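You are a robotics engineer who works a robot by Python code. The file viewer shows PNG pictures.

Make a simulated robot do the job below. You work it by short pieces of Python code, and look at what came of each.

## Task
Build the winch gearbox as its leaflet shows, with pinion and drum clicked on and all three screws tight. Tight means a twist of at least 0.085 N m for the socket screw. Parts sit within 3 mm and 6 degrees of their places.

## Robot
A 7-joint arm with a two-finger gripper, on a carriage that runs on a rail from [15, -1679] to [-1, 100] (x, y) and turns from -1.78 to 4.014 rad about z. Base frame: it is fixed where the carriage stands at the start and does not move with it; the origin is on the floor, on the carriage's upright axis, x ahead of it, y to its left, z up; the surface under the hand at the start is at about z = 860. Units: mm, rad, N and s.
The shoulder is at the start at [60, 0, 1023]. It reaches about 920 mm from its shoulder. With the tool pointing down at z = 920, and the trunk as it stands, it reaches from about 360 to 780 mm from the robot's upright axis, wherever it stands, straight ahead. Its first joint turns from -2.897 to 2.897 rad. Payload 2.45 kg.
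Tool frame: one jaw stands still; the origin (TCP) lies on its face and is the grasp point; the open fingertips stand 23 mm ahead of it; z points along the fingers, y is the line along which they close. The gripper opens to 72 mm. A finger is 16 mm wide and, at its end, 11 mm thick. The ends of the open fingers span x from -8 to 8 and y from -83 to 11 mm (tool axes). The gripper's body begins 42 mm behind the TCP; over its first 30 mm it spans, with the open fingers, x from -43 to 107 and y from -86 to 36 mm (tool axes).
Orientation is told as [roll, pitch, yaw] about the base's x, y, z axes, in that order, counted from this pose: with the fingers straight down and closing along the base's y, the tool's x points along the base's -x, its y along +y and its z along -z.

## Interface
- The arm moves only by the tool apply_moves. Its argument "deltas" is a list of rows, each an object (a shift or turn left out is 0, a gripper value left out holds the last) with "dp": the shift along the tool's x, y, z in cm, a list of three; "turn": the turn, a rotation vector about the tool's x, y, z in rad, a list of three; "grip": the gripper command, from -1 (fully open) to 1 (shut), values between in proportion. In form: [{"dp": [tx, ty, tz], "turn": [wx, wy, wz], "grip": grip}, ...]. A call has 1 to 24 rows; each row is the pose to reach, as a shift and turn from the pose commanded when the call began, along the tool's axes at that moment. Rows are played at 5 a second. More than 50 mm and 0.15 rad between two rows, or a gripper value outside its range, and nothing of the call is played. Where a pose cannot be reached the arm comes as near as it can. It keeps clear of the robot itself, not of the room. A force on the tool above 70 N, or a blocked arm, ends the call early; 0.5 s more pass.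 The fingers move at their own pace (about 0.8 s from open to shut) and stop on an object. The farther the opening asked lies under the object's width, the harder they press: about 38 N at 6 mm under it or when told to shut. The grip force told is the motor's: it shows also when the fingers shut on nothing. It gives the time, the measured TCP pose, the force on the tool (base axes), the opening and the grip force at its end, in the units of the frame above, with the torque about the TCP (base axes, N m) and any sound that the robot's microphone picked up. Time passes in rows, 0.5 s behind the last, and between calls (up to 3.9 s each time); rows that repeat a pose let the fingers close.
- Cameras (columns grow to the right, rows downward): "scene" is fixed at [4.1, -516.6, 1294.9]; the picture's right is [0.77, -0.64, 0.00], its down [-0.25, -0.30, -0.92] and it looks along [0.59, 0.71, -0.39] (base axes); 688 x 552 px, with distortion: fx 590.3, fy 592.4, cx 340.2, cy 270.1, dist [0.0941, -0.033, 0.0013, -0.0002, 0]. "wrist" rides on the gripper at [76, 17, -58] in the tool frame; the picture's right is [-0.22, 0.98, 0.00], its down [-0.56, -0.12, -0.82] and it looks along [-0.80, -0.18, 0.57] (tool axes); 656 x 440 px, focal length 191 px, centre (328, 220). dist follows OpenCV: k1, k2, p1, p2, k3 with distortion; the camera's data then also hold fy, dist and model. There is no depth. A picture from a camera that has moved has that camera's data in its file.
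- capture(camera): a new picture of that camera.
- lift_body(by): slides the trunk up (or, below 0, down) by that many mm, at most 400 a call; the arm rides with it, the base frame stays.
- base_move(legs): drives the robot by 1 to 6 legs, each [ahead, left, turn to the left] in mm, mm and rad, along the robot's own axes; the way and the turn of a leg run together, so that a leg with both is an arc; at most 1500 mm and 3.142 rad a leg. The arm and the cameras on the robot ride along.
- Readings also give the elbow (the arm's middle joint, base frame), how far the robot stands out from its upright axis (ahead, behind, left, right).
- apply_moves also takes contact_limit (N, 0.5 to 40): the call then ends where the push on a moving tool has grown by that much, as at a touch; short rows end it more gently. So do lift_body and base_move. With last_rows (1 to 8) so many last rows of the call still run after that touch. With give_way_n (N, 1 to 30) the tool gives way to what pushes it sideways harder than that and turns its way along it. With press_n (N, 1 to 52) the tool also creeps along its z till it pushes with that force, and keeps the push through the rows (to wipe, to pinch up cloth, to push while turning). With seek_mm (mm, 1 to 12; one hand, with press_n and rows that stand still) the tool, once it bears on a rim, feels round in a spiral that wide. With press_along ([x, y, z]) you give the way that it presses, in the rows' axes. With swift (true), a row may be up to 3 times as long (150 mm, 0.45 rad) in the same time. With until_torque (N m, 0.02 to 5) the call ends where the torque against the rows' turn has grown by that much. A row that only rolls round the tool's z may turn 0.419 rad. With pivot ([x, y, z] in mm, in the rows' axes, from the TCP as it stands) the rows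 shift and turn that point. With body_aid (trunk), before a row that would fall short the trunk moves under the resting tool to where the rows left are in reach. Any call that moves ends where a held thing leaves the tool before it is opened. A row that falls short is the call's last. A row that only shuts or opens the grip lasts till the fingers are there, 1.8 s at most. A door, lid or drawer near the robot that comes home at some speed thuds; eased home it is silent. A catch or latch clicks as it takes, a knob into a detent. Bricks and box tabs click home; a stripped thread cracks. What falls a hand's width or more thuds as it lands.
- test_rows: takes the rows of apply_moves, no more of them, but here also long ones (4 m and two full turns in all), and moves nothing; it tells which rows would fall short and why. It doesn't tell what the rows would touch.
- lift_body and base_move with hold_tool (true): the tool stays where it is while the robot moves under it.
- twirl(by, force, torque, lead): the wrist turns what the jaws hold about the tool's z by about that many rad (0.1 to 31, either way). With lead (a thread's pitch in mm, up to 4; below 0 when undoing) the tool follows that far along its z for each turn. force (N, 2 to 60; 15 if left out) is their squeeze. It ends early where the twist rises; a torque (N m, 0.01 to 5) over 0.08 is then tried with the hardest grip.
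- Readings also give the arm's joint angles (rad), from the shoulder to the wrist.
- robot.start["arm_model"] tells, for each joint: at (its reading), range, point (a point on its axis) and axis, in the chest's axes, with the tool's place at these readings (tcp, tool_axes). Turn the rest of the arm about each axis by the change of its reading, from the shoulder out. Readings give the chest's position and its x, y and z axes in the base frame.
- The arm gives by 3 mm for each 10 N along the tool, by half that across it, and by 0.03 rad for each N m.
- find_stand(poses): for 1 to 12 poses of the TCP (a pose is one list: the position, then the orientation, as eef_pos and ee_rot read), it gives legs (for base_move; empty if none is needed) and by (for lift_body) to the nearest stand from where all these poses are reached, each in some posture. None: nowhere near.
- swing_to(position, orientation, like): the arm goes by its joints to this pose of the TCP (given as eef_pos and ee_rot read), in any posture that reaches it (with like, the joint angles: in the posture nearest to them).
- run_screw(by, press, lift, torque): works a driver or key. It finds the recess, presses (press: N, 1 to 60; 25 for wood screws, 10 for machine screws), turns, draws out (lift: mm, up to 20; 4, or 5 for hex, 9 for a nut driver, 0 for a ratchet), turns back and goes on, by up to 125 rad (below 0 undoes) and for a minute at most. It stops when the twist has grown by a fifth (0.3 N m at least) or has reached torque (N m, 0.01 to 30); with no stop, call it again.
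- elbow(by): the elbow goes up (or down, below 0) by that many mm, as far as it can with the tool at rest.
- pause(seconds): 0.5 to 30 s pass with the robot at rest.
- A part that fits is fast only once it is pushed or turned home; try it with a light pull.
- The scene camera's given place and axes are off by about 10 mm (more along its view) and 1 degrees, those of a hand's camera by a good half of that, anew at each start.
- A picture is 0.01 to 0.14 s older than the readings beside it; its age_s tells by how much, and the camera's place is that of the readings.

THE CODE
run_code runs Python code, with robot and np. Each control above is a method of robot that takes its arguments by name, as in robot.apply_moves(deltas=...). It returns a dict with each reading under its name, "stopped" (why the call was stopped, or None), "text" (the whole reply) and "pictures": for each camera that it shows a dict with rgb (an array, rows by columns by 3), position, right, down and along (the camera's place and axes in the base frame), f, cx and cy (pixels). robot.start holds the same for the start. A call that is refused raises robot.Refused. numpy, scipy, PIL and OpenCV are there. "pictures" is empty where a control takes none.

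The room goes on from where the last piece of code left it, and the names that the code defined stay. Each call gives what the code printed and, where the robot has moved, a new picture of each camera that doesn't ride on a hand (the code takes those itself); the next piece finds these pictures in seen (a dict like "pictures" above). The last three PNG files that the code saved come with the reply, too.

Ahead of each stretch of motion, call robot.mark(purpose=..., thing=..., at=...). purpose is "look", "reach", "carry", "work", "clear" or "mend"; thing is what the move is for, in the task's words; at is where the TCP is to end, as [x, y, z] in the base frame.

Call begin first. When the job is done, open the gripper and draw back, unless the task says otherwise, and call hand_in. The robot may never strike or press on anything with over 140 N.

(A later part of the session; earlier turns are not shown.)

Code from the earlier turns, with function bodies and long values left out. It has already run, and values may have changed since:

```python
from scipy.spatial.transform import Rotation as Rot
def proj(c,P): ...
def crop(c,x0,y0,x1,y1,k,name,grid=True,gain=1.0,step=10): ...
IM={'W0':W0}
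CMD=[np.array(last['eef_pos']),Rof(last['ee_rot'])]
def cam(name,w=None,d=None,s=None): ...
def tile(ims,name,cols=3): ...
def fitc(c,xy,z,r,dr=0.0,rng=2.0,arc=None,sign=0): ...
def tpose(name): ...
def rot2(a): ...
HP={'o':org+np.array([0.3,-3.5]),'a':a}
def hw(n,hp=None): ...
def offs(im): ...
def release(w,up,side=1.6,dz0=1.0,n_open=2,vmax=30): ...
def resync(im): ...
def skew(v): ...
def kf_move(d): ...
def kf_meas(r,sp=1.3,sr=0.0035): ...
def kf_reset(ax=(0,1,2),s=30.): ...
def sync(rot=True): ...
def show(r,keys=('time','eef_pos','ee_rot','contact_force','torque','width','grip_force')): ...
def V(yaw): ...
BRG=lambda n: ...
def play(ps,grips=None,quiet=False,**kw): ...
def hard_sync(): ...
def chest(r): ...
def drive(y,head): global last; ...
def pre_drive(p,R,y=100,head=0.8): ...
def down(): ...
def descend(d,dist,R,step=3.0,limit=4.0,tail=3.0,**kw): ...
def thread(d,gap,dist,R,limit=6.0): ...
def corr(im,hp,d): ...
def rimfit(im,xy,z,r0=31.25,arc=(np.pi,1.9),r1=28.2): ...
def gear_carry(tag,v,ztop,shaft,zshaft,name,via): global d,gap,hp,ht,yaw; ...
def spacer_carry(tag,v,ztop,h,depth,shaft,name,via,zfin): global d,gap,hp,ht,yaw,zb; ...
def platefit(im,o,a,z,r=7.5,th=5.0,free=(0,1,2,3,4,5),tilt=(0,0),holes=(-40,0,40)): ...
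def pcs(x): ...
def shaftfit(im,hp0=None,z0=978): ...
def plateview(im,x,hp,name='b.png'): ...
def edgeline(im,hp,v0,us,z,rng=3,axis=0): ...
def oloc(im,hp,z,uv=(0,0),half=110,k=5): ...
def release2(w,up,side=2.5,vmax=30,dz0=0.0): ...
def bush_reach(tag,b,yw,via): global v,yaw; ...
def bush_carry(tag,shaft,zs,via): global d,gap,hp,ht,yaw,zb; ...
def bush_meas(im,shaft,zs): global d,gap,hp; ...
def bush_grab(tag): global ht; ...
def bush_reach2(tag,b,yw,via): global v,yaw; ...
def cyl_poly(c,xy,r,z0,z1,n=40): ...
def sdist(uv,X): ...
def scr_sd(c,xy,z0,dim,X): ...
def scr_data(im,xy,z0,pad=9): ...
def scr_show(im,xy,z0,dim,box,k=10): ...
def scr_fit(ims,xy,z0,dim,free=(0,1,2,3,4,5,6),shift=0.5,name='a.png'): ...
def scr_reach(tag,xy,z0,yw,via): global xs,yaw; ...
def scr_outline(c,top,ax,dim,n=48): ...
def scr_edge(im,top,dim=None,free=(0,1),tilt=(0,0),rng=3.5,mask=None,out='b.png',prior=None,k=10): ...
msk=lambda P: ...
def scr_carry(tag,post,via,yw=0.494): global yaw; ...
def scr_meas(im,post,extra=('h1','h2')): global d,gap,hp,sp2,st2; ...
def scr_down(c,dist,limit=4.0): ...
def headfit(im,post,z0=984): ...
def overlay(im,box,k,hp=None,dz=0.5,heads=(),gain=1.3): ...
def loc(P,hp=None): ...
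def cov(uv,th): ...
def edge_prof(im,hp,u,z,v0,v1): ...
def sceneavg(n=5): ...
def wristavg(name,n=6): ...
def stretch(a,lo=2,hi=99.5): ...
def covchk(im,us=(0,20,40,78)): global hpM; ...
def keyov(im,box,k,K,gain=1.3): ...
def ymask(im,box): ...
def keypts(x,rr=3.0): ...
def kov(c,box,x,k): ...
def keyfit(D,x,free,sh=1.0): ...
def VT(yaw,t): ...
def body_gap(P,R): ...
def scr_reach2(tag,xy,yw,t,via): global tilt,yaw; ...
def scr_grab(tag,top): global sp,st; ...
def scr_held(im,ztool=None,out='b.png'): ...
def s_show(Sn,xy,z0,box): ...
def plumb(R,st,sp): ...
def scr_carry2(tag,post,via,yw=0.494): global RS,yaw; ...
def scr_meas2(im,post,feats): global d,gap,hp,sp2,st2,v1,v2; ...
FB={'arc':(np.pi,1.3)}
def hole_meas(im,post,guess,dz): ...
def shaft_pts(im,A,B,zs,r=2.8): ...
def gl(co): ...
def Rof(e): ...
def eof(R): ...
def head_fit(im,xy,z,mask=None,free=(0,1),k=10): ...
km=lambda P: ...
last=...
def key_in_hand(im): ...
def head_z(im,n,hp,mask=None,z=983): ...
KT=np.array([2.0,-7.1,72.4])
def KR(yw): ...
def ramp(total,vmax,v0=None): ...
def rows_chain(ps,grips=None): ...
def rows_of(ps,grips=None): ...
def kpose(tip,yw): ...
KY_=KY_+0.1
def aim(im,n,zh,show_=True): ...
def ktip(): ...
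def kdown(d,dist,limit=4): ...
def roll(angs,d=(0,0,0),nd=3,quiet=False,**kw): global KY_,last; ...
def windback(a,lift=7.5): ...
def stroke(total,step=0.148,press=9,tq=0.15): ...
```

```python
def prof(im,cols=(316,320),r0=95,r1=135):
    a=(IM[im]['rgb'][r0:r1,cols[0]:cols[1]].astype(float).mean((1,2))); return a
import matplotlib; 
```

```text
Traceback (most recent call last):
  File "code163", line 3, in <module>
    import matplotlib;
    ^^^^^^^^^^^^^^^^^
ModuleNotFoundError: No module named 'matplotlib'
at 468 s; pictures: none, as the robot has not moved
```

```python
def gap_meas(im,n,zh=981):
    q=hw(n); c=cam(im); o=np.array(c['position']); p,R=tpose(im); col=proj(c,np.array([p+R@KT]))[0]
    v1=fitc(im,q,968.6,6.7,rng=2.5,arc=(np.pi,1.7))
    t_,_,_,a=scr_edge(im,(*v1[:2],zh),dim=np.array([2.0,0.7,4.85,6.0]),free=(0,1),mask=lambda P:(np.abs(P[:,0]-col[0])>5)|(P[:,1]<col[1]-6),rng=2.5,out=None)
    dv=v1[:2]-o[:2]; s=(dv@dv)/((t_[:2]-o[:2])@dv); zz=o[2]+(zh-o[2])*s; hd=np.r_[v1[:2],zz]
    print('  ',im,'post',v1[:2],'gap under head %.2f'%(zz-6-973.7),'head top in tool',R.T@(hd-p)); return zz
for im in ('Y3','Y4','Y6','Y8','Y9'): gap_meas(im,'post2')
tile([crop(IM[im],303,98,333,132,16,None,gain=g_) for g_ in (1.0,3.5) for im in ('Y4','Y8','Y9')],'b.png',3)
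```

```text
Y3 top [539.7 517.9 981. ] tip [539.7 517.9 974.3] dim [2.   0.7  4.85 6.  ] rms 0.13 55
   Y3 post [539.86 517.83] gap under head 1.61 head top in tool [ 1.94 -7.37 78.92]
Y4 top [539.56 517.74 981.  ] tip [539.56 517.74 974.3 ] dim [2.   0.7  4.85 6.  ] rms 0.18 54
   Y4 post [539.63 517.73] gap under head 1.40 head top in tool [ 1.08 -6.69 77.74]
Y6 top [539.88 517.69 981.  ] tip [539.88 517.69 974.3 ] dim [2.   0.7  4.85 6.  ] rms 0.35 56
   Y6 post [539.65 517.68] gap under head 1.71 head top in tool [ 1.61 -7.24 71.29]
Y8 top [539.44 517.69 981.  ] tip [539.44 517.69 974.3 ] dim [2.   0.7  4.85 6.  ] rms 0.23 55
   Y8 post [539.26 517.85] gap under head 0.83 head top in tool [ 3.01 -7.14 74.61]
Y9 top [539.48 517.   981.  ] tip [539.48 517.   974.3 ] dim [2.   0.7  4.85 6.  ] rms 0.20 55
   Y9 post [538.94 517.36] gap under head 0.06 head top in tool [ 1.49 -7.37 73.96]
at 468 s; pictures: b.png
```

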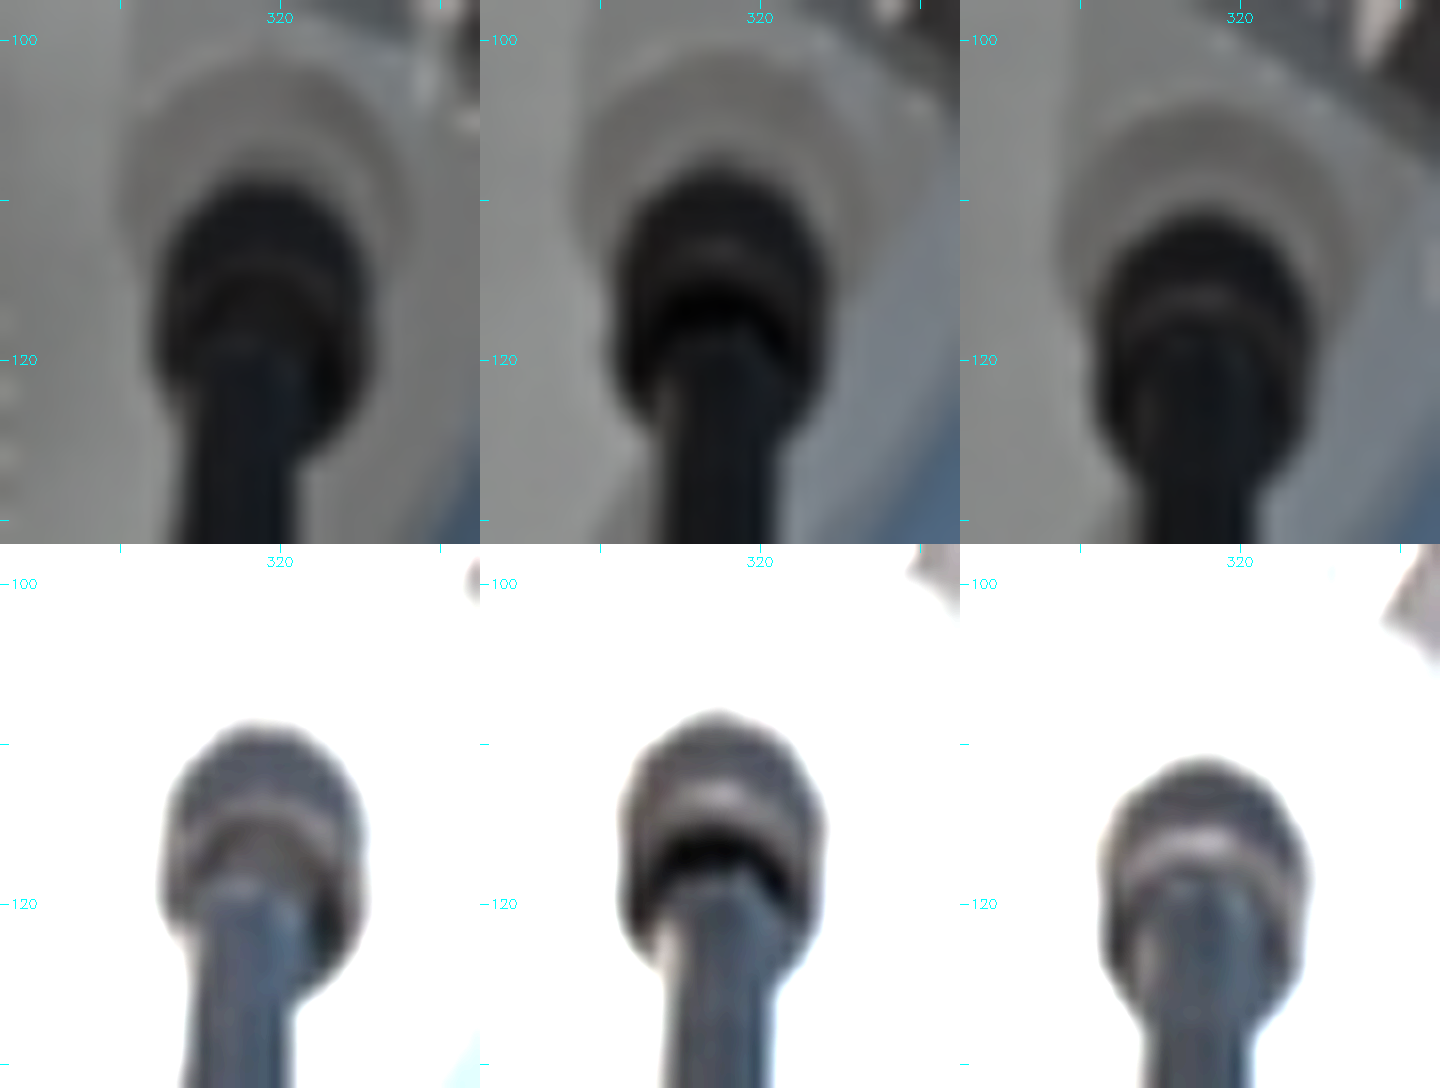

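```python
KT=np.array([1.4,-7.25,74.0])
windback(4.19+0.12,lift=5.5)
t_,tp,v0=aim('Y10','post2',980.1)
```

```text
t 471.8 turned -4.31 yaw 0.860 j3 -0.22 j7 -0.68 tip [540.44 516.8  981.36] cmd [539.73 517.41 981.97] F [ 0.4  0.3 -1.1] twist -0.014 w 14.7 | None
Y10 top [540.8  517.28 980.1 ] tip [540.8  517.28 973.4 ] dim [2.   0.7  4.85 6.  ] rms 0.27 55
foot [540.7  516.87] head [540.8  517.28 980.1 ] tip [540.19 517.1  980.7 ] d [0.61 0.18] d foot [ 0.5  -0.24] offs [ 0.4  -0.14 -1.28]
at 472 s; pictures: scene, b.png
```

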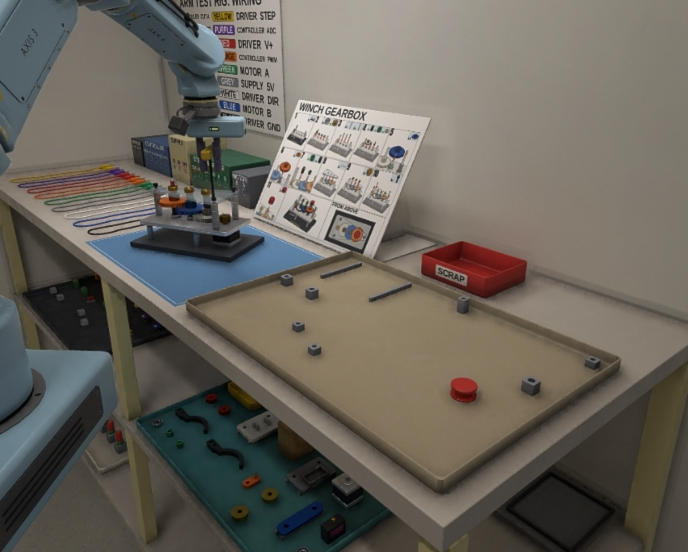

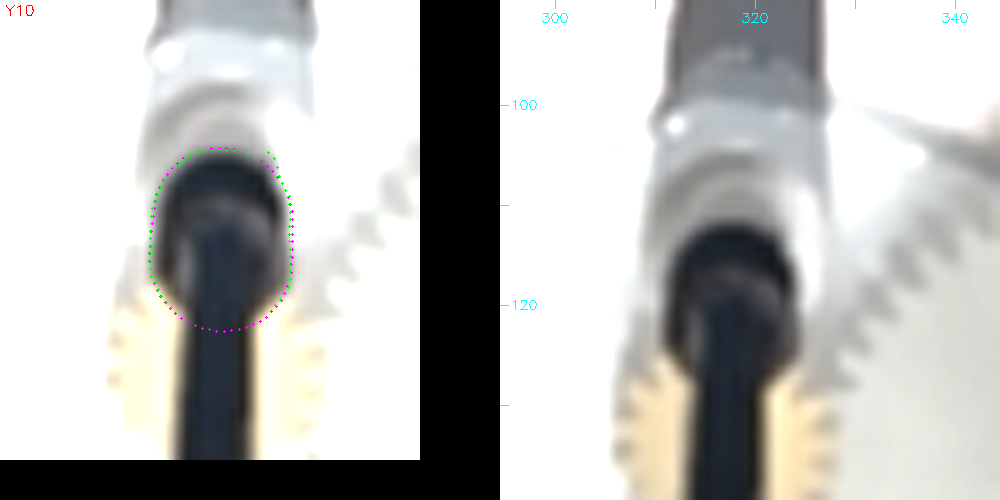

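```python
kdown((0.6,0.0),6.0)
roll(np.linspace(0,1.6,21)[1:],press_n=9,until_torque=0.15)
wristavg('Y11',3); gap_meas('Y11','post2',980); crop(IM['Y11'],295,95,345,145,14,'b.png',gain=1.8)
```

```text
down: tip [540.34 518.01 980.24] F [-0.1, 0.6, -0.6] stopped in row 4: the force on the tool 
t 477.2 turned 1.08 yaw -0.221 j3 -0.49 j7 0.24 tip [541.72 517.39 977.33] cmd [540.35 517.6  977.06] F [-0.3  0.7  0.9] twist 0.044 w 14.7 | stopped in row 15: the torque grew by the amount asked; the commanded pose is now the measured one
Y11 top [540.86 516.74 980.  ] tip [540.86 516.74 973.3 ] dim [2.   0.7  4.85 6.  ] rms 0.28 56
   Y11 post [540.95 516.97] gap under head 0.37 head top in tool [ 1.66 -7.1  70.83]
at 477 s; pictures: scene, b.png
```

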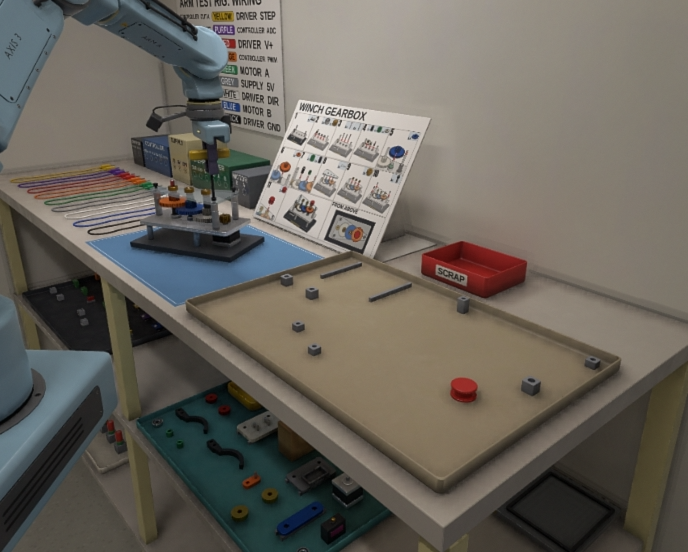

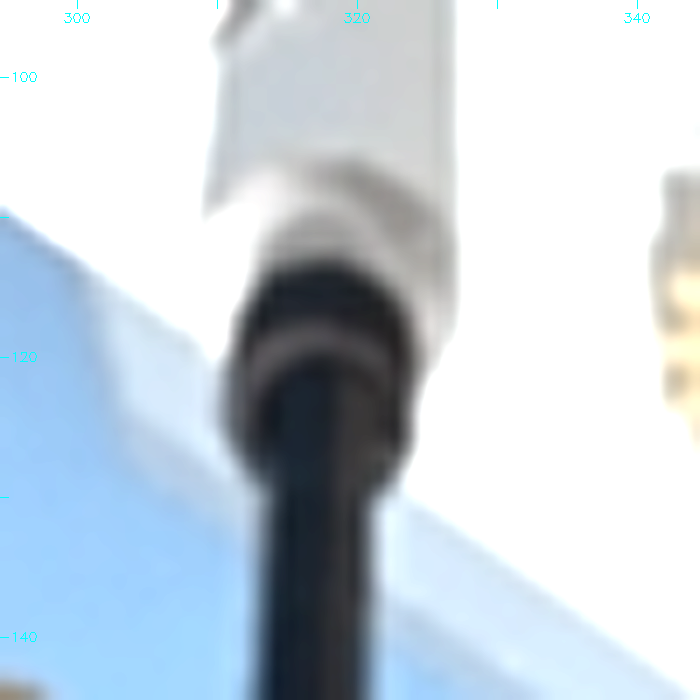

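```python
hard_sync()
def twist(n=12):
    out=[]
    for _ in range(n):
        r=robot.capture(camera='wrist')
        if 'torque' not in r: print(list(r.keys())); return
        out.append((np.array(r['torque'])-np.cross(Rof(r['ee_rot'])@KT/1000,r['contact_force']))[2])
    print('twist %.3f +- %.3f'%(np.mean(out),np.std(out)),'w',r['width']); return np.mean(out)
twist()
roll([0.02,0.04],d=(0,0,-1.0),nd=1,until_torque=0.14); twist()
```

```text
['stopped', 'text', 'taken', 'pictures']
t 478.4 turned 0.03 yaw -0.253 j3 -0.50 j7 0.27 tip [541.65 517.5  977.31] cmd [541.7  517.41 976.65] F [0.9 0.1 0.6] twist 0.054 w 14.7 | stopped in row 2: the torque grew by the amount asked; the commanded pose is now the measured one
['stopped', 'text', 'taken', 'pictures']
at 478 s; pictures: scene
```

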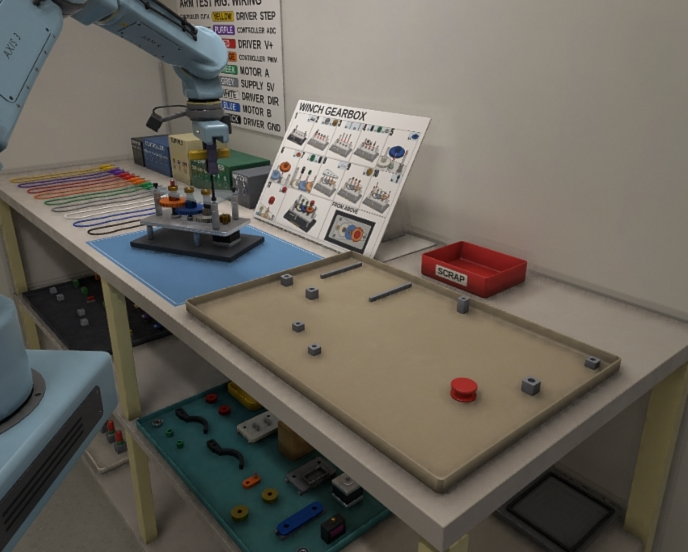

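```python
hard_sync()
roll([0.015,0.015,0.015]); print(last['torque'],last['contact_force'])
```

```text
t 479.0 turned 0.01 yaw -0.268 j3 -0.50 j7 0.27 tip [541.76 517.45 977.3 ] cmd [541.67 517.48 977.31] F [-0.4 -1.1  0.9] twist 0.160 w 14.7 | None
[-0.13, 0.14, 0.16] [-0.4, -1.1, 0.9]
at 479 s; pictures: scene
```

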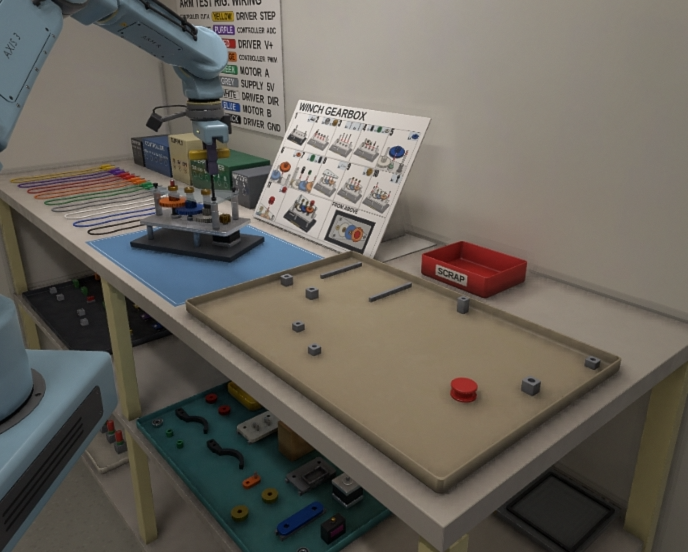

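```python
def kmove(tips,angs,**kw):
    global last,KY_
    p0_,R0_=CMD[0].copy(),CMD[1].copy(); tip0=p0_+R0_@KT; ps=[]
    # level the hand on the way
    Rl=V(KY_); tl=Rot.from_matrix(Rl@R0_.T).as_rotvec(); 
    for i,(t,a) in enumerate(zip(tips,angs)):
        R=R0_@Rot.from_rotvec([0,0,a]).as_matrix(); ps.append((np.array(t)-R@KT,R))
    play(ps,quiet=True,**kw); KY_-=angs[-1]
    print('t %.1f'%last['time'],'yaw %.3f'%KY_,last['joint angles'],'tip',ktip(),'cmd',CMD[0]+CMD[1]@KT,'F',last['contact_force'],'tilt',np.round(eof(CMD[1])[:2],4),last['stopped'],'out of reach' in last['text'])
print(eof(CMD[1]),KY_); KY_=eof(CMD[1])[2]
tip0=CMD[0]+CMD[1]@KT; tg=np.array([604.2,551.4,987.5])
robot.mark(purpose='carry',thing='hex key',at=(tg-V(2.8)@KT).tolist())
an=-ramp(2.8-KY_-0.025,0.4); n=len(an); s=np.linspace(0,1,n+1)[1:]; s=s*s*(3-2*s)
tips=[tip0,tip0+[0,0,4],tip0+[0,0,10]]+[np.r_[tip0[:2]+(tg[:2]-tip0[:2])*u,991-3.5*max(0,(k+4-n)/3)] for k,u in enumerate(s)]
angs=np.r_[-0.025,-0.025,-0.025,an-0.025]
ps=[(np.array(t)-CMD[1]@Rot.from_rotvec([0,0,a]).as_matrix()@KT,CMD[1]@Rot.from_rotvec([0,0,a]).as_matrix()) for t,a in zip(tips,angs)]
tr=robot.test_rows(deltas=rows_of(ps))['text']; print(tr)
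if 'every' in tr:
    kmove(tips,angs,swift=True)
    t_,tp,v0=aim('Z1','post3',983.5)
```

```text
[-0.   -0.01 -0.27] -0.268
every row is in reach
t 481.8 yaw 2.800 [0.248, 1.018, 0.199, 0.799, -0.654, 1.587, -2.56] tip [604.16 552.   986.52] cmd [604.17 551.53 987.29] F [-0.8, 0.3, -0.7] tilt [0.   0.01] None False
Z1 top [603.46 551.26 983.5 ] tip [603.46 551.26 976.8 ] dim [2.   0.7  4.85 6.  ] rms 0.20 39
foot [603.4  551.28] head [603.46 551.26 983.5 ] tip [603.42 551.58 986.62] d [ 0.04 -0.32] d foot [-0.02 -0.3 ] offs [-1.08  0.08 -0.69]
at 482 s; pictures: scene, b.png
```

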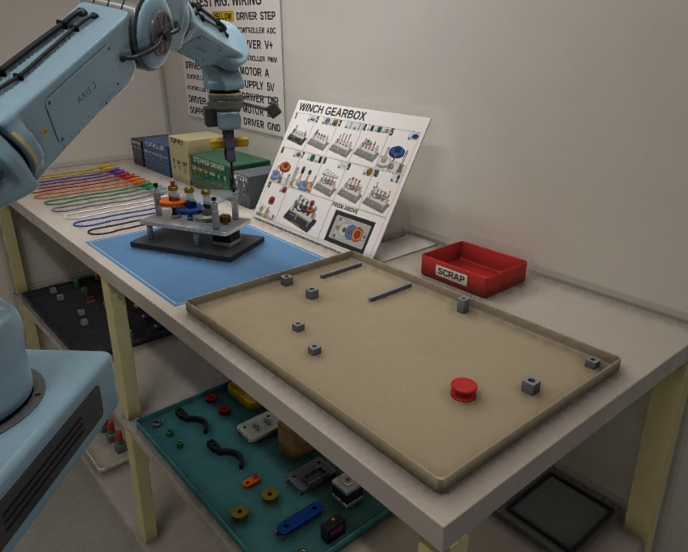

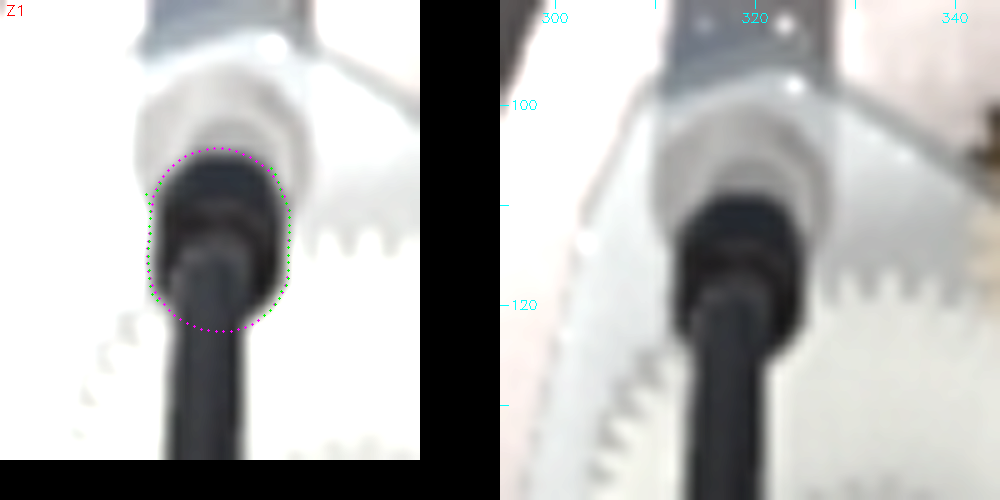

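```python
def kdown(d,dist,limit=4):
    t0=CMD[0]+CMD[1]@KT; R=V(KY_); zs=[0.8]+list(np.arange(2.6,dist,1.8))+[dist]
    play([(t0+[d[0],d[1],-z]-R@KT,R) for z in zs],contact_limit=limit,quiet=True); print('down: tip',ktip(),'F',last['contact_force'],(last['stopped'] or '')[:40])
def stroke_ok(total):
    t0=CMD[0]+CMD[1]@KT; ps=[(t0-CMD[1]@Rot.from_rotvec([0,0,a]).as_matrix()@KT,CMD[1]@Rot.from_rotvec([0,0,a]).as_matrix()) for a in np.linspace(0,total,17)[1:]]
    return robot.test_rows(deltas=rows_of(ps))['text']
robot.mark(purpose='work',thing='screw',at=[CMD[0][0],CMD[0][1],1051])
print(stroke_ok(2*np.pi))
kdown((-0.3,-0.3),8.0)
stroke(6.1,0.148)
wristavg('Z2',3); gap_meas('Z2','post3',982.5); crop(IM['Z2'],295,95,345,145,14,'b.png',gain=1.8)
```

```text
every row is in reach
down: tip [603.29 551.18 980.91] F [2.0, 0.4, 1.4] 
t 487.7 turned 3.11 yaw -0.308 j3 -0.38 j7 0.31 tip [604.13 550.7  979.33] cmd [603.85 551.23 976.55] F [3.9 0.8 9.5] twist 0.008 w 14.7 | None
t 492.6 turned 2.99 yaw -3.300 j3 -1.00 j7 3.02 tip [603.53 549.59 977.73] cmd [604.35 551.35 975.72] F [1.5 0.6 6.6] twist -0.001 w 14.7 | None
Z2 top [603.81 549.93 982.5 ] tip [603.81 549.93 975.8 ] dim [2.   0.7  4.85 6.  ] rms 0.16 56
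   Z2 post [603.66 550.14] gap under head 2.38 head top in tool [ 1.8  -7.14 70.29]
at 493 s; pictures: scene, b.png
```

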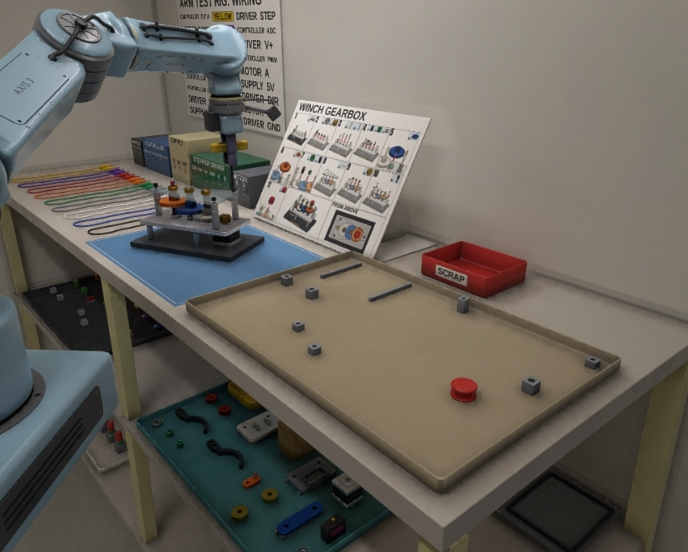

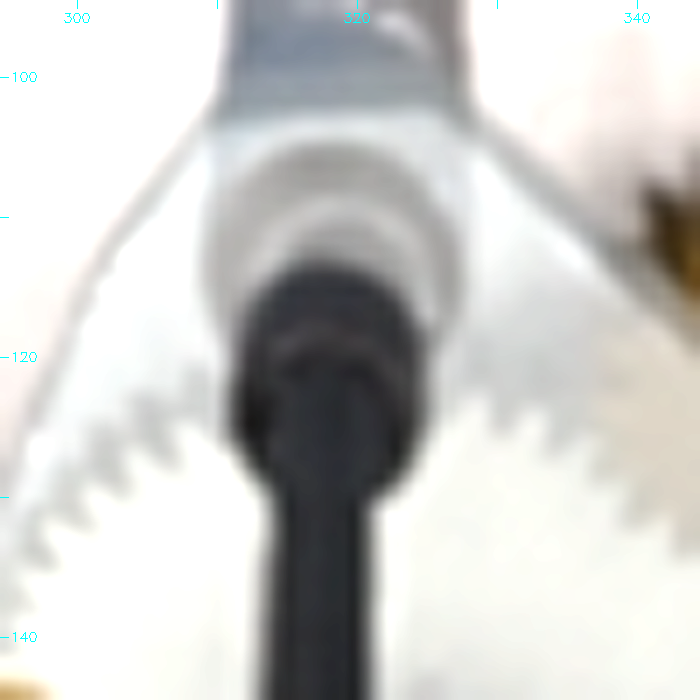

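```python
def cycle(im,n,gap0,back,fwd,step,lift=9.0):
    windback(back,lift=lift)
    t_,tp,v0=aim(im,n,979.8+gap0)
    dd=(t_[:2]+v0[:2])/2-tp[:2]; assert np.linalg.norm(t_[:2]-v0[:2])<1.0 and np.linalg.norm(dd)<2.5
    kdown(dd+0.3*offs(im)[:2],(CMD[0]+CMD[1]@KT)[2]-(979.8+gap0-3.6))
    a=stroke(fwd,step)
    wristavg(im+'e',3); gap_meas(im+'e',n,979.8+gap0-a/6.28); return a
cycle('Z3','post3',2.4,2*np.pi+0.05,5.9,0.148)
```

```text
t 497.0 turned -6.33 yaw 3.033 j3 0.23 j7 -2.80 tip [602.73 552.25 982.5 ] cmd [604.02 551.54 983.16] F [ 0.1 -0.6 -0.8] twist -0.008 w 14.7 | None
Z3 top [603.38 550.81 982.2 ] tip [603.38 550.81 975.5 ] dim [2.   0.7  4.85 6.  ] rms 0.15 55
foot [603.44 550.79] head [603.38 550.81 982.2 ] tip [602.14 552.17 982.44] d [ 1.23 -1.36] d foot [ 1.3  -1.38] offs [-1.93  0.61 -0.72]
down: tip [605.24 550.56 979.43] F [0.0, 2.4, 1.2] 
t 502.3 turned 2.96 yaw 0.073 j3 -0.32 j7 -0.05 tip [603.84 550.75 979.12] cmd [604.74 550.37 976.67] F [-0.3  0.2  8.1] twist -0.028 w 14.7 | None
t 506.8 turned 2.94 yaw -2.867 j3 -0.90 j7 2.62 tip [603.29 551.82 978.95] cmd [604.7  550.4  975.63] F [-2.1  1.3 10.9] twist 0.004 w 14.7 | None
Z3e top [602.86 551.72 981.26] tip [602.86 551.72 974.56] dim [2.   0.7  4.85 6.  ] rms 0.18 56
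   Z3e post [604.71 551.78] gap under head 4.96 head top in tool [ 2.87 -7.03 68.25]
at 507 s; pictures: scene, b.png
```

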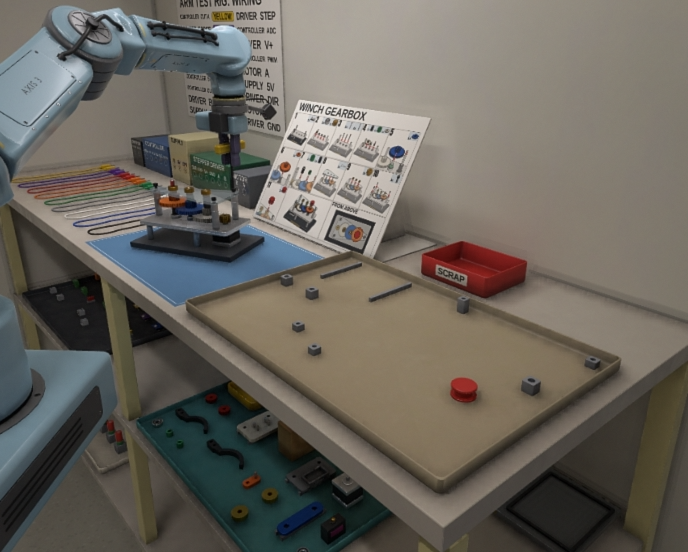

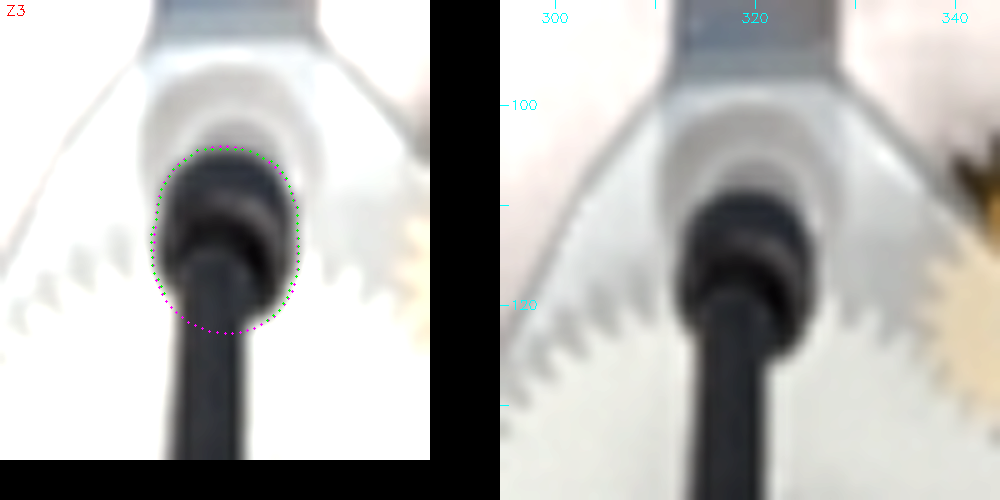

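```python
tile([crop(IM[im],300,96,336,136,13,None,gain=g_) for g_ in (1.0,3.0) for im in ('Z2','Z3','Z3e')],'b.png',3)
def gap2(im,n,zh):
    """head's height from the post's foot and the head's outline"""
    q=hw(n); c=cam(im); o=np.array(c['position']); p,R=tpose(im); col=proj(c,np.array([p+R@KT]))[0]
    v0=fitc(im,q,916.8,6.6,rng=3,**FB); v1=fitc(im,v0,968.6,6.7,rng=0.8,arc=(np.pi,1.7))
    t_,_,_,a=scr_edge(im,(*v0[:2],zh),dim=np.array([2.0,0.7,4.85,6.0]),free=(0,1),mask=lambda P:(np.abs(P[:,0]-col[0])>5)|(P[:,1]<col[1]-6),rng=2.5,out=None)
    for nm,v_ in (('foot',v0),('top',v1)):
        dv=v_[:2]-o[:2]; s=(dv@dv)/((t_[:2]-o[:2])@dv); zz=o[2]+(zh-o[2])*s; print('  ',im,nm,v_[:2],'gap %.2f'%(zz-6-973.7))
    d_=R.T@(t_-o); ot=R.T@(o-p); print('   key depth %.1f'%(KT[2]-(ot+d_*(1.6-ot[0])/d_[0])[2]))
for im,z in (('Z2',982.2),('Z3',982.2),('Z3e',981.3)): gap2(im,'post3',z)
```

```text
Z2 top [603.68 550.   982.2 ] tip [603.68 550.   975.5 ] dim [2.   0.7  4.85 6.  ] rms 0.16 56
   Z2 foot [603.81 549.99] gap 2.73
   Z2 top [603.66 550.13] gap 2.35
   key depth 3.4
Z3 top [603.38 550.81 982.2 ] tip [603.38 550.81 975.5 ] dim [2.   0.7  4.85 6.  ] rms 0.15 55
   Z3 foot [603.44 550.79] gap 2.64
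   Z3 top [603.36 550.85] gap 2.43
   key depth -2.6
Z3e top [602.88 551.72 981.3 ] tip [602.88 551.72 974.6 ] dim [2.   0.7  4.85 6.  ] rms 0.17 56
   Z3e foot [603.26 551.63] gap 2.30
   Z3e top [604.7  551.77] gap 4.95
   key depth 3.4
at 507 s; pictures: b.png
```

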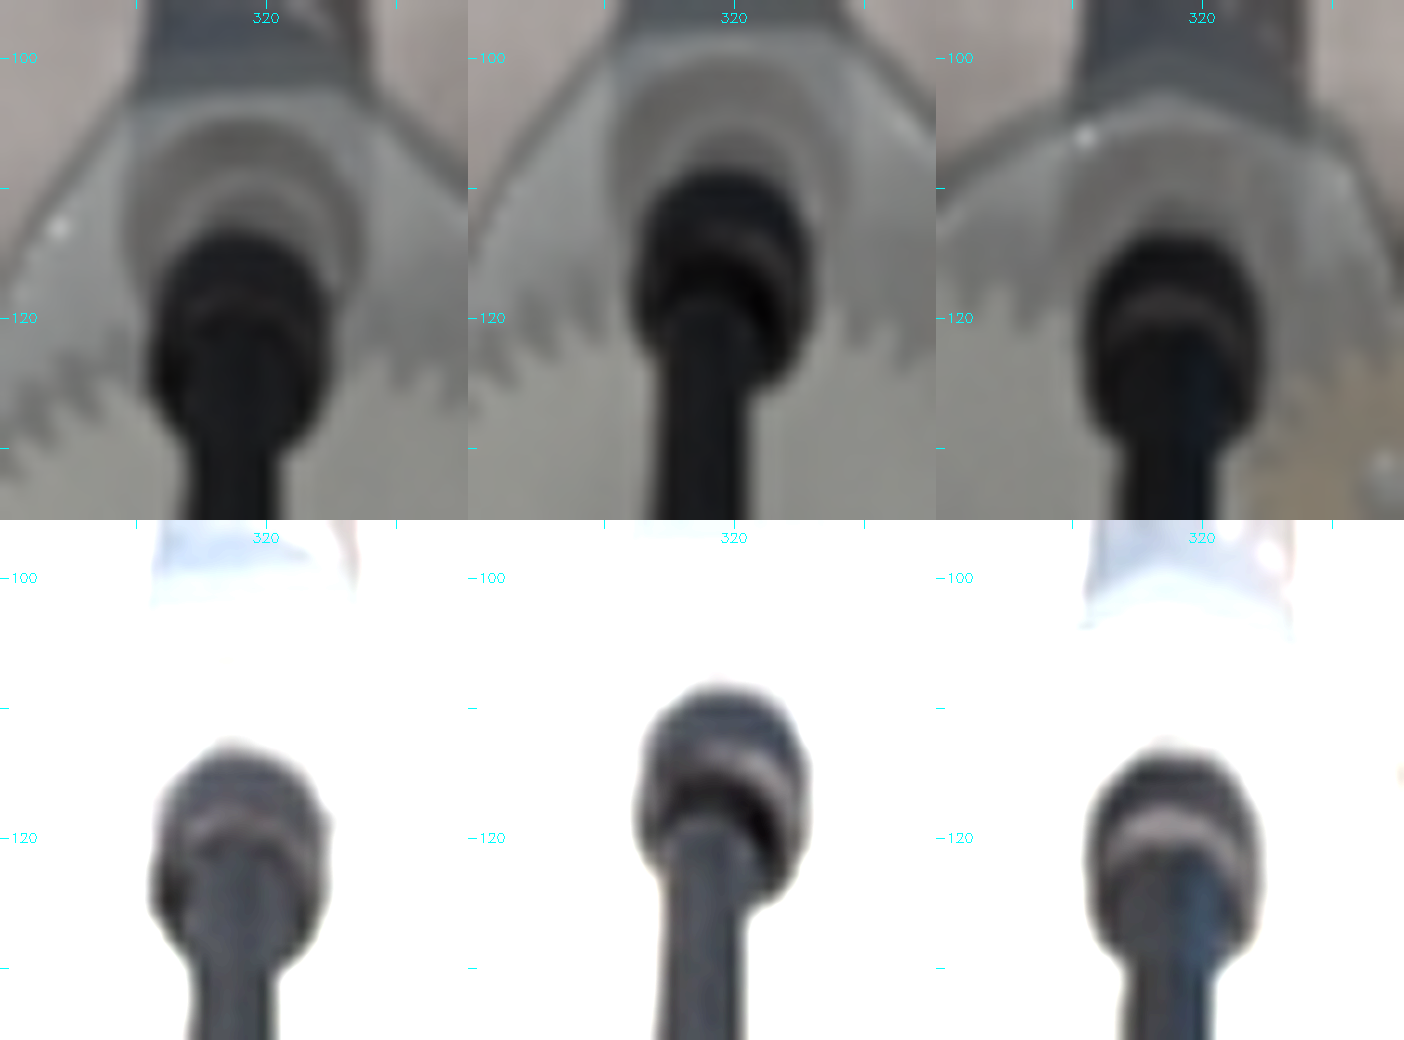

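```python
def cycle(im,n,gap0,back,fwd,step,lift=10.5):
    windback(back,lift=lift)
    t_,tp,v0=aim(im,n,979.8+gap0)
    dd=(t_[:2]+v0[:2])/2-tp[:2]; assert np.linalg.norm(t_[:2]-v0[:2])<1.2 and np.linalg.norm(dd)<2.5
    kdown(dd+0.55*offs(im)[:2],(CMD[0]+CMD[1]@KT)[2]-(979.8+gap0-3.6))
    a=stroke(fwd,step)
    wristavg(im+'e',3); gap2(im+'e',n,979.8+gap0-a/6.28); return a
cycle('Z4','post3',1.5,2*np.pi*5/6+0.05,5.25,0.125)
```

```text
t 510.5 turned -5.29 yaw 2.419 j3 0.16 j7 -2.21 tip [604.19 549.57 985.69] cmd [604.61 550.28 985.83] F [ 0.1 -0.3 -0.6] twist -0.008 w 14.7 | None
Z4 top [602.33 550.95 981.3 ] tip [602.33 550.95 974.6 ] dim [2.   0.7  4.85 6.  ] rms 0.14 55
foot [602.44 550.42] head [602.33 550.95 981.3 ] tip [602.9  550.71 985.43] d [-0.58  0.24] d foot [-0.46 -0.29] offs [-1.58  0.51 -0.38]
down: tip [604.28 550.04 978.88] F [0.2, 1.0, 0.7] stopped in row 6: the force on the tool 
t 516.9 turned 2.62 yaw -0.206 j3 -0.33 j7 0.23 tip [604.63 549.86 977.25] cmd [603.54 550.4  974.66] F [0.5 2.5 8.8] twist 0.023 w 14.7 | None
t 521.5 turned 2.62 yaw -2.831 j3 -0.86 j7 2.61 tip [604.16 550.97 978.  ] cmd [603.61 550.77 975.15] F [0.4 0.3 9.5] twist 0.023 w 14.7 | None
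Z4e top [603.32 550.55 980.46] tip [603.32 550.55 973.76] dim [2.   0.7  4.85 6.  ] rms 0.22 56
   Z4e foot [603.48 550.67] gap 1.06
   Z4e top [605.03 550.68] gap 3.97
   key depth 3.4
at 522 s; pictures: scene, b.png
```

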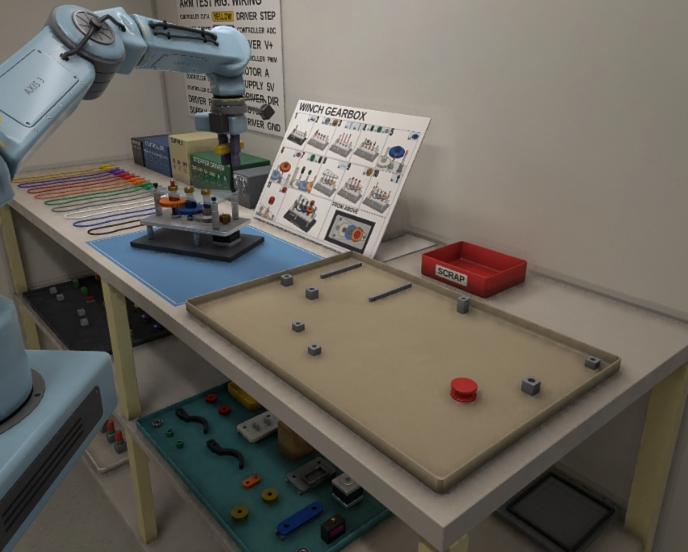

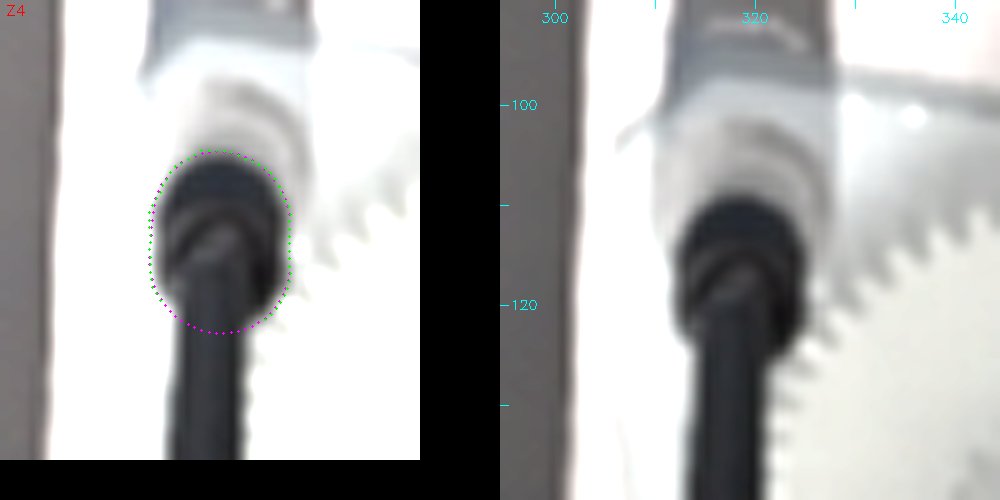

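```python
cycle('Z5','post3',0.65,2*np.pi*5/6+0.05,5.25,0.085)
```

```text
t 525.2 turned -5.29 yaw 2.455 j3 0.18 j7 -2.22 tip [603.28 550.25 983.42] cmd [603.52 550.66 984.07] F [-0.7  1.  -0.2] twist 0.031 w 14.7 | None
Z5 top [603.34 550.5  980.45] tip [603.34 550.5  973.75] dim [2.   0.7  4.85 6.  ] rms 0.19 55
foot [603.48 550.05] head [603.34 550.5  980.45] tip [603.12 550.97 983.74] d [ 0.22 -0.47] d foot [ 0.36 -0.92] offs [-0.6   0.33 -0.34]
down: tip [603.89 550.13 978.03] F [1.1, -0.9, 2.3] 
t 531.1 turned 1.79 yaw 0.670 j3 -0.15 j7 -0.56 tip [604.87 551.12 977.91] cmd [603.51 550.14 975.56] F [ 0.9 -0.3  7.8] twist 0.035 w 14.7 | None
t 535.8 turned 1.79 yaw -1.115 j3 -0.49 j7 1.06 tip [603.65 550.94 978.19] cmd [603.64 550.1  976.22] F [1.  0.6 6.6] twist 0.012 w 14.7 | None
t 540.7 turned 1.64 yaw -2.750 j3 -0.83 j7 2.55 tip [602.95 550.43 976.19] cmd [603.79 550.19 976.08] F [ 0.4 -0.2  0.4] twist 0.033 w 14.7 | stopped in row 20: the torque grew by the amount asked; the commanded pose is now the measured one
Z5e top [602.58 550.42 979.62] tip [602.58 550.42 972.92] dim [2.   0.7  4.85 6.  ] rms 0.14 56
   Z5e foot [602.84 550.42] gap 0.41
   Z5e top [604.22 550.55] gap 2.98
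   key depth 3.5
at 541 s; pictures: scene, b.png
```

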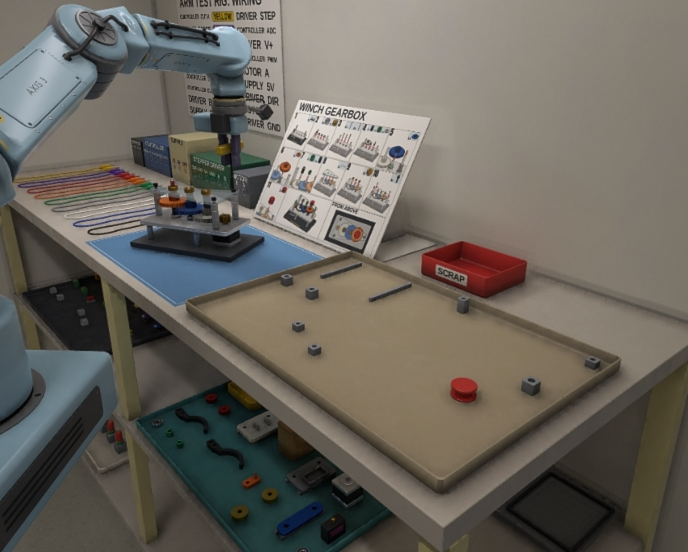

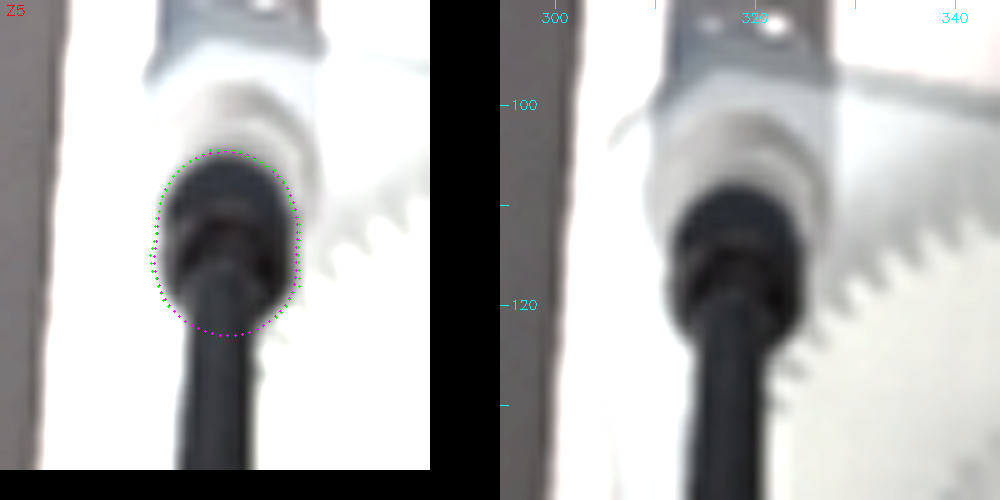

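```python
hard_sync()
roll([0.02,0.02,0.02]); print(last['torque'],last['contact_force'])
```

```text
t 541.3 turned 0.02 yaw -2.770 j3 -0.83 j7 2.56 tip [603.01 550.51 976.19] cmd [602.98 550.45 976.19] F [ 0.9 -0.3 -0.1] twist 0.106 w 14.7 | None
[0.04, 0.06, 0.1] [0.9, -0.3, -0.1]
at 541 s; pictures: scene
```

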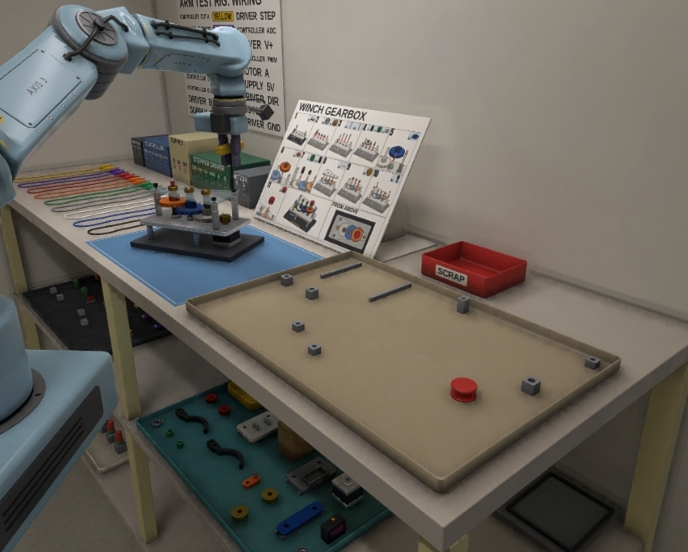

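```python
roll([0.022,0.022,0.022]); print(last['torque'],last['contact_force'])
```

```text
t 542.0 turned 0.02 yaw -2.792 j3 -0.83 j7 2.58 tip [603.08 550.48 976.2 ] cmd [602.98 550.46 976.19] F [ 0.  -0.4  2.1] twist 0.140 w 14.7 | None
[0.02, 0.09, 0.14] [0.0, -0.4, 2.1]
at 542 s; pictures: scene
```

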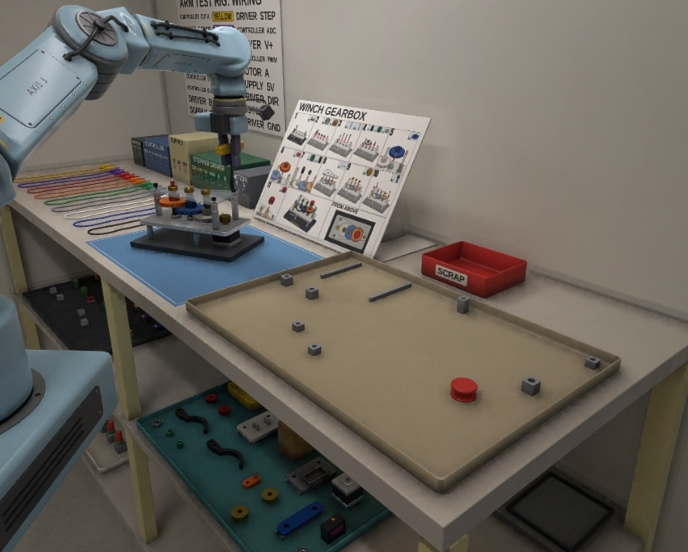

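```python
roll([0.025,0.025,0.025]); print(last['torque'],last['contact_force'],last['ee_rot'])
```

```text
t 542.7 turned 0.03 yaw -2.817 j3 -0.84 j7 2.60 tip [602.93 550.43 976.2 ] cmd [602.99 550.45 976.19] F [-0.3 -0.1 -0.4] twist 0.158 w 14.7 | None
[-0.02, 0.04, 0.16] [-0.3, -0.1, -0.4] [0.0, -0.003, -2.807]
at 543 s; pictures: scene
```

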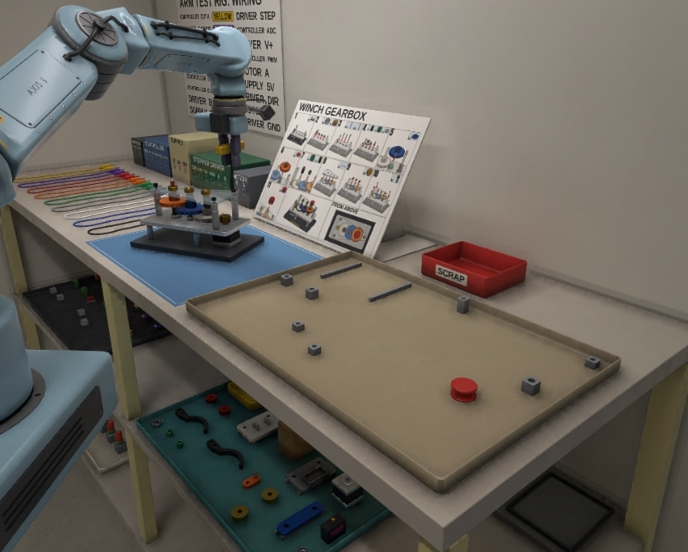

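```python
tip0=CMD[0]+CMD[1]@KT; tg=np.array([495.3,680.3,988.3]); y_to=3.22
robot.mark(purpose='carry',thing='hex key',at=(tg-V(y_to)@KT).tolist())
an=-ramp(y_to-KY_-0.04,0.41); n=len(an); s=np.clip(np.linspace(0,1,n+1)[1:]*n/(n-3),0,1); s=s*s*(3-2*s)
side=np.r_[rot2(HP['a'])@[0,1]]
zt=np.interp(np.arange(n),[0,3,n-5,n-1],[992,1001,1001,tg[2]])
tips=[tip0,tip0+[0,0,4],tip0+[0,0,10]]+[np.r_[tip0[:2]+(tg[:2]-tip0[:2])*u,z] for u,z in zip(s,zt)]
angs=np.r_[-0.04,-0.04,-0.04,an-0.04]
print(np.round([loc(t) for t in tips]).tolist())
ps=[(np.array(t)-CMD[1]@Rot.from_rotvec([0,0,a]).as_matrix()@KT,CMD[1]@Rot.from_rotvec([0,0,a]).as_matrix()) for t,a in zip(tips,angs)]
tr=robot.test_rows(deltas=rows_of(ps))['text']; print(tr,len(ps))
if 'every' in tr:
    kmove(tips,angs,swift=True)
    t_,tp,v0=aim('Q1','post1',984.6); print(stroke_ok(5.85))
```

```text
[[-82.0, -35.0, 976.0], [-82.0, -35.0, 980.0], [-82.0, -35.0, 986.0], [-79.0, -35.0, 992.0], [-72.0, -33.0, 995.0], [-60.0, -31.0, 998.0], [-45.0, -28.0, 1001.0], [-28.0, -24.0, 1001.0], [-9.0, -20.0, 1001.0], [10.0, -16.0, 1001.0], [28.0, -12.0, 1001.0], [46.0, -9.0, 1001.0], [61.0, -6.0, 1001.0], [72.0, -3.0, 1001.0], [80.0, -2.0, 1001.0], [83.0, -1.0, 998.0], [83.0, -1.0, 995.0], [83.0, -1.0, 991.0], [83.0, -1.0, 988.0]]
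every row is in reach 19
t 547.0 yaw 3.220 [0.012, 1.079, 0.237, 0.672, -0.728, 1.684, -2.786] tip [497.44 680.91 987.99] cmd [495.8  680.5  988.18] F [-0.6, -0.3, -1.2] tilt [0. 0.] None False
Q1 top [494.89 679.3  984.6 ] tip [494.89 679.3  977.9 ] dim [2.   0.7  4.85 6.  ] rms 0.21 28
foot [494.57 679.58] head [494.89 679.3  984.6 ] tip [496.22 680.7  987.35] d [-1.34 -1.4 ] d foot [-1.65 -1.13] offs [ 0.13  0.22 -0.83]
every row is in reach
at 547 s; pictures: scene, b.png
```

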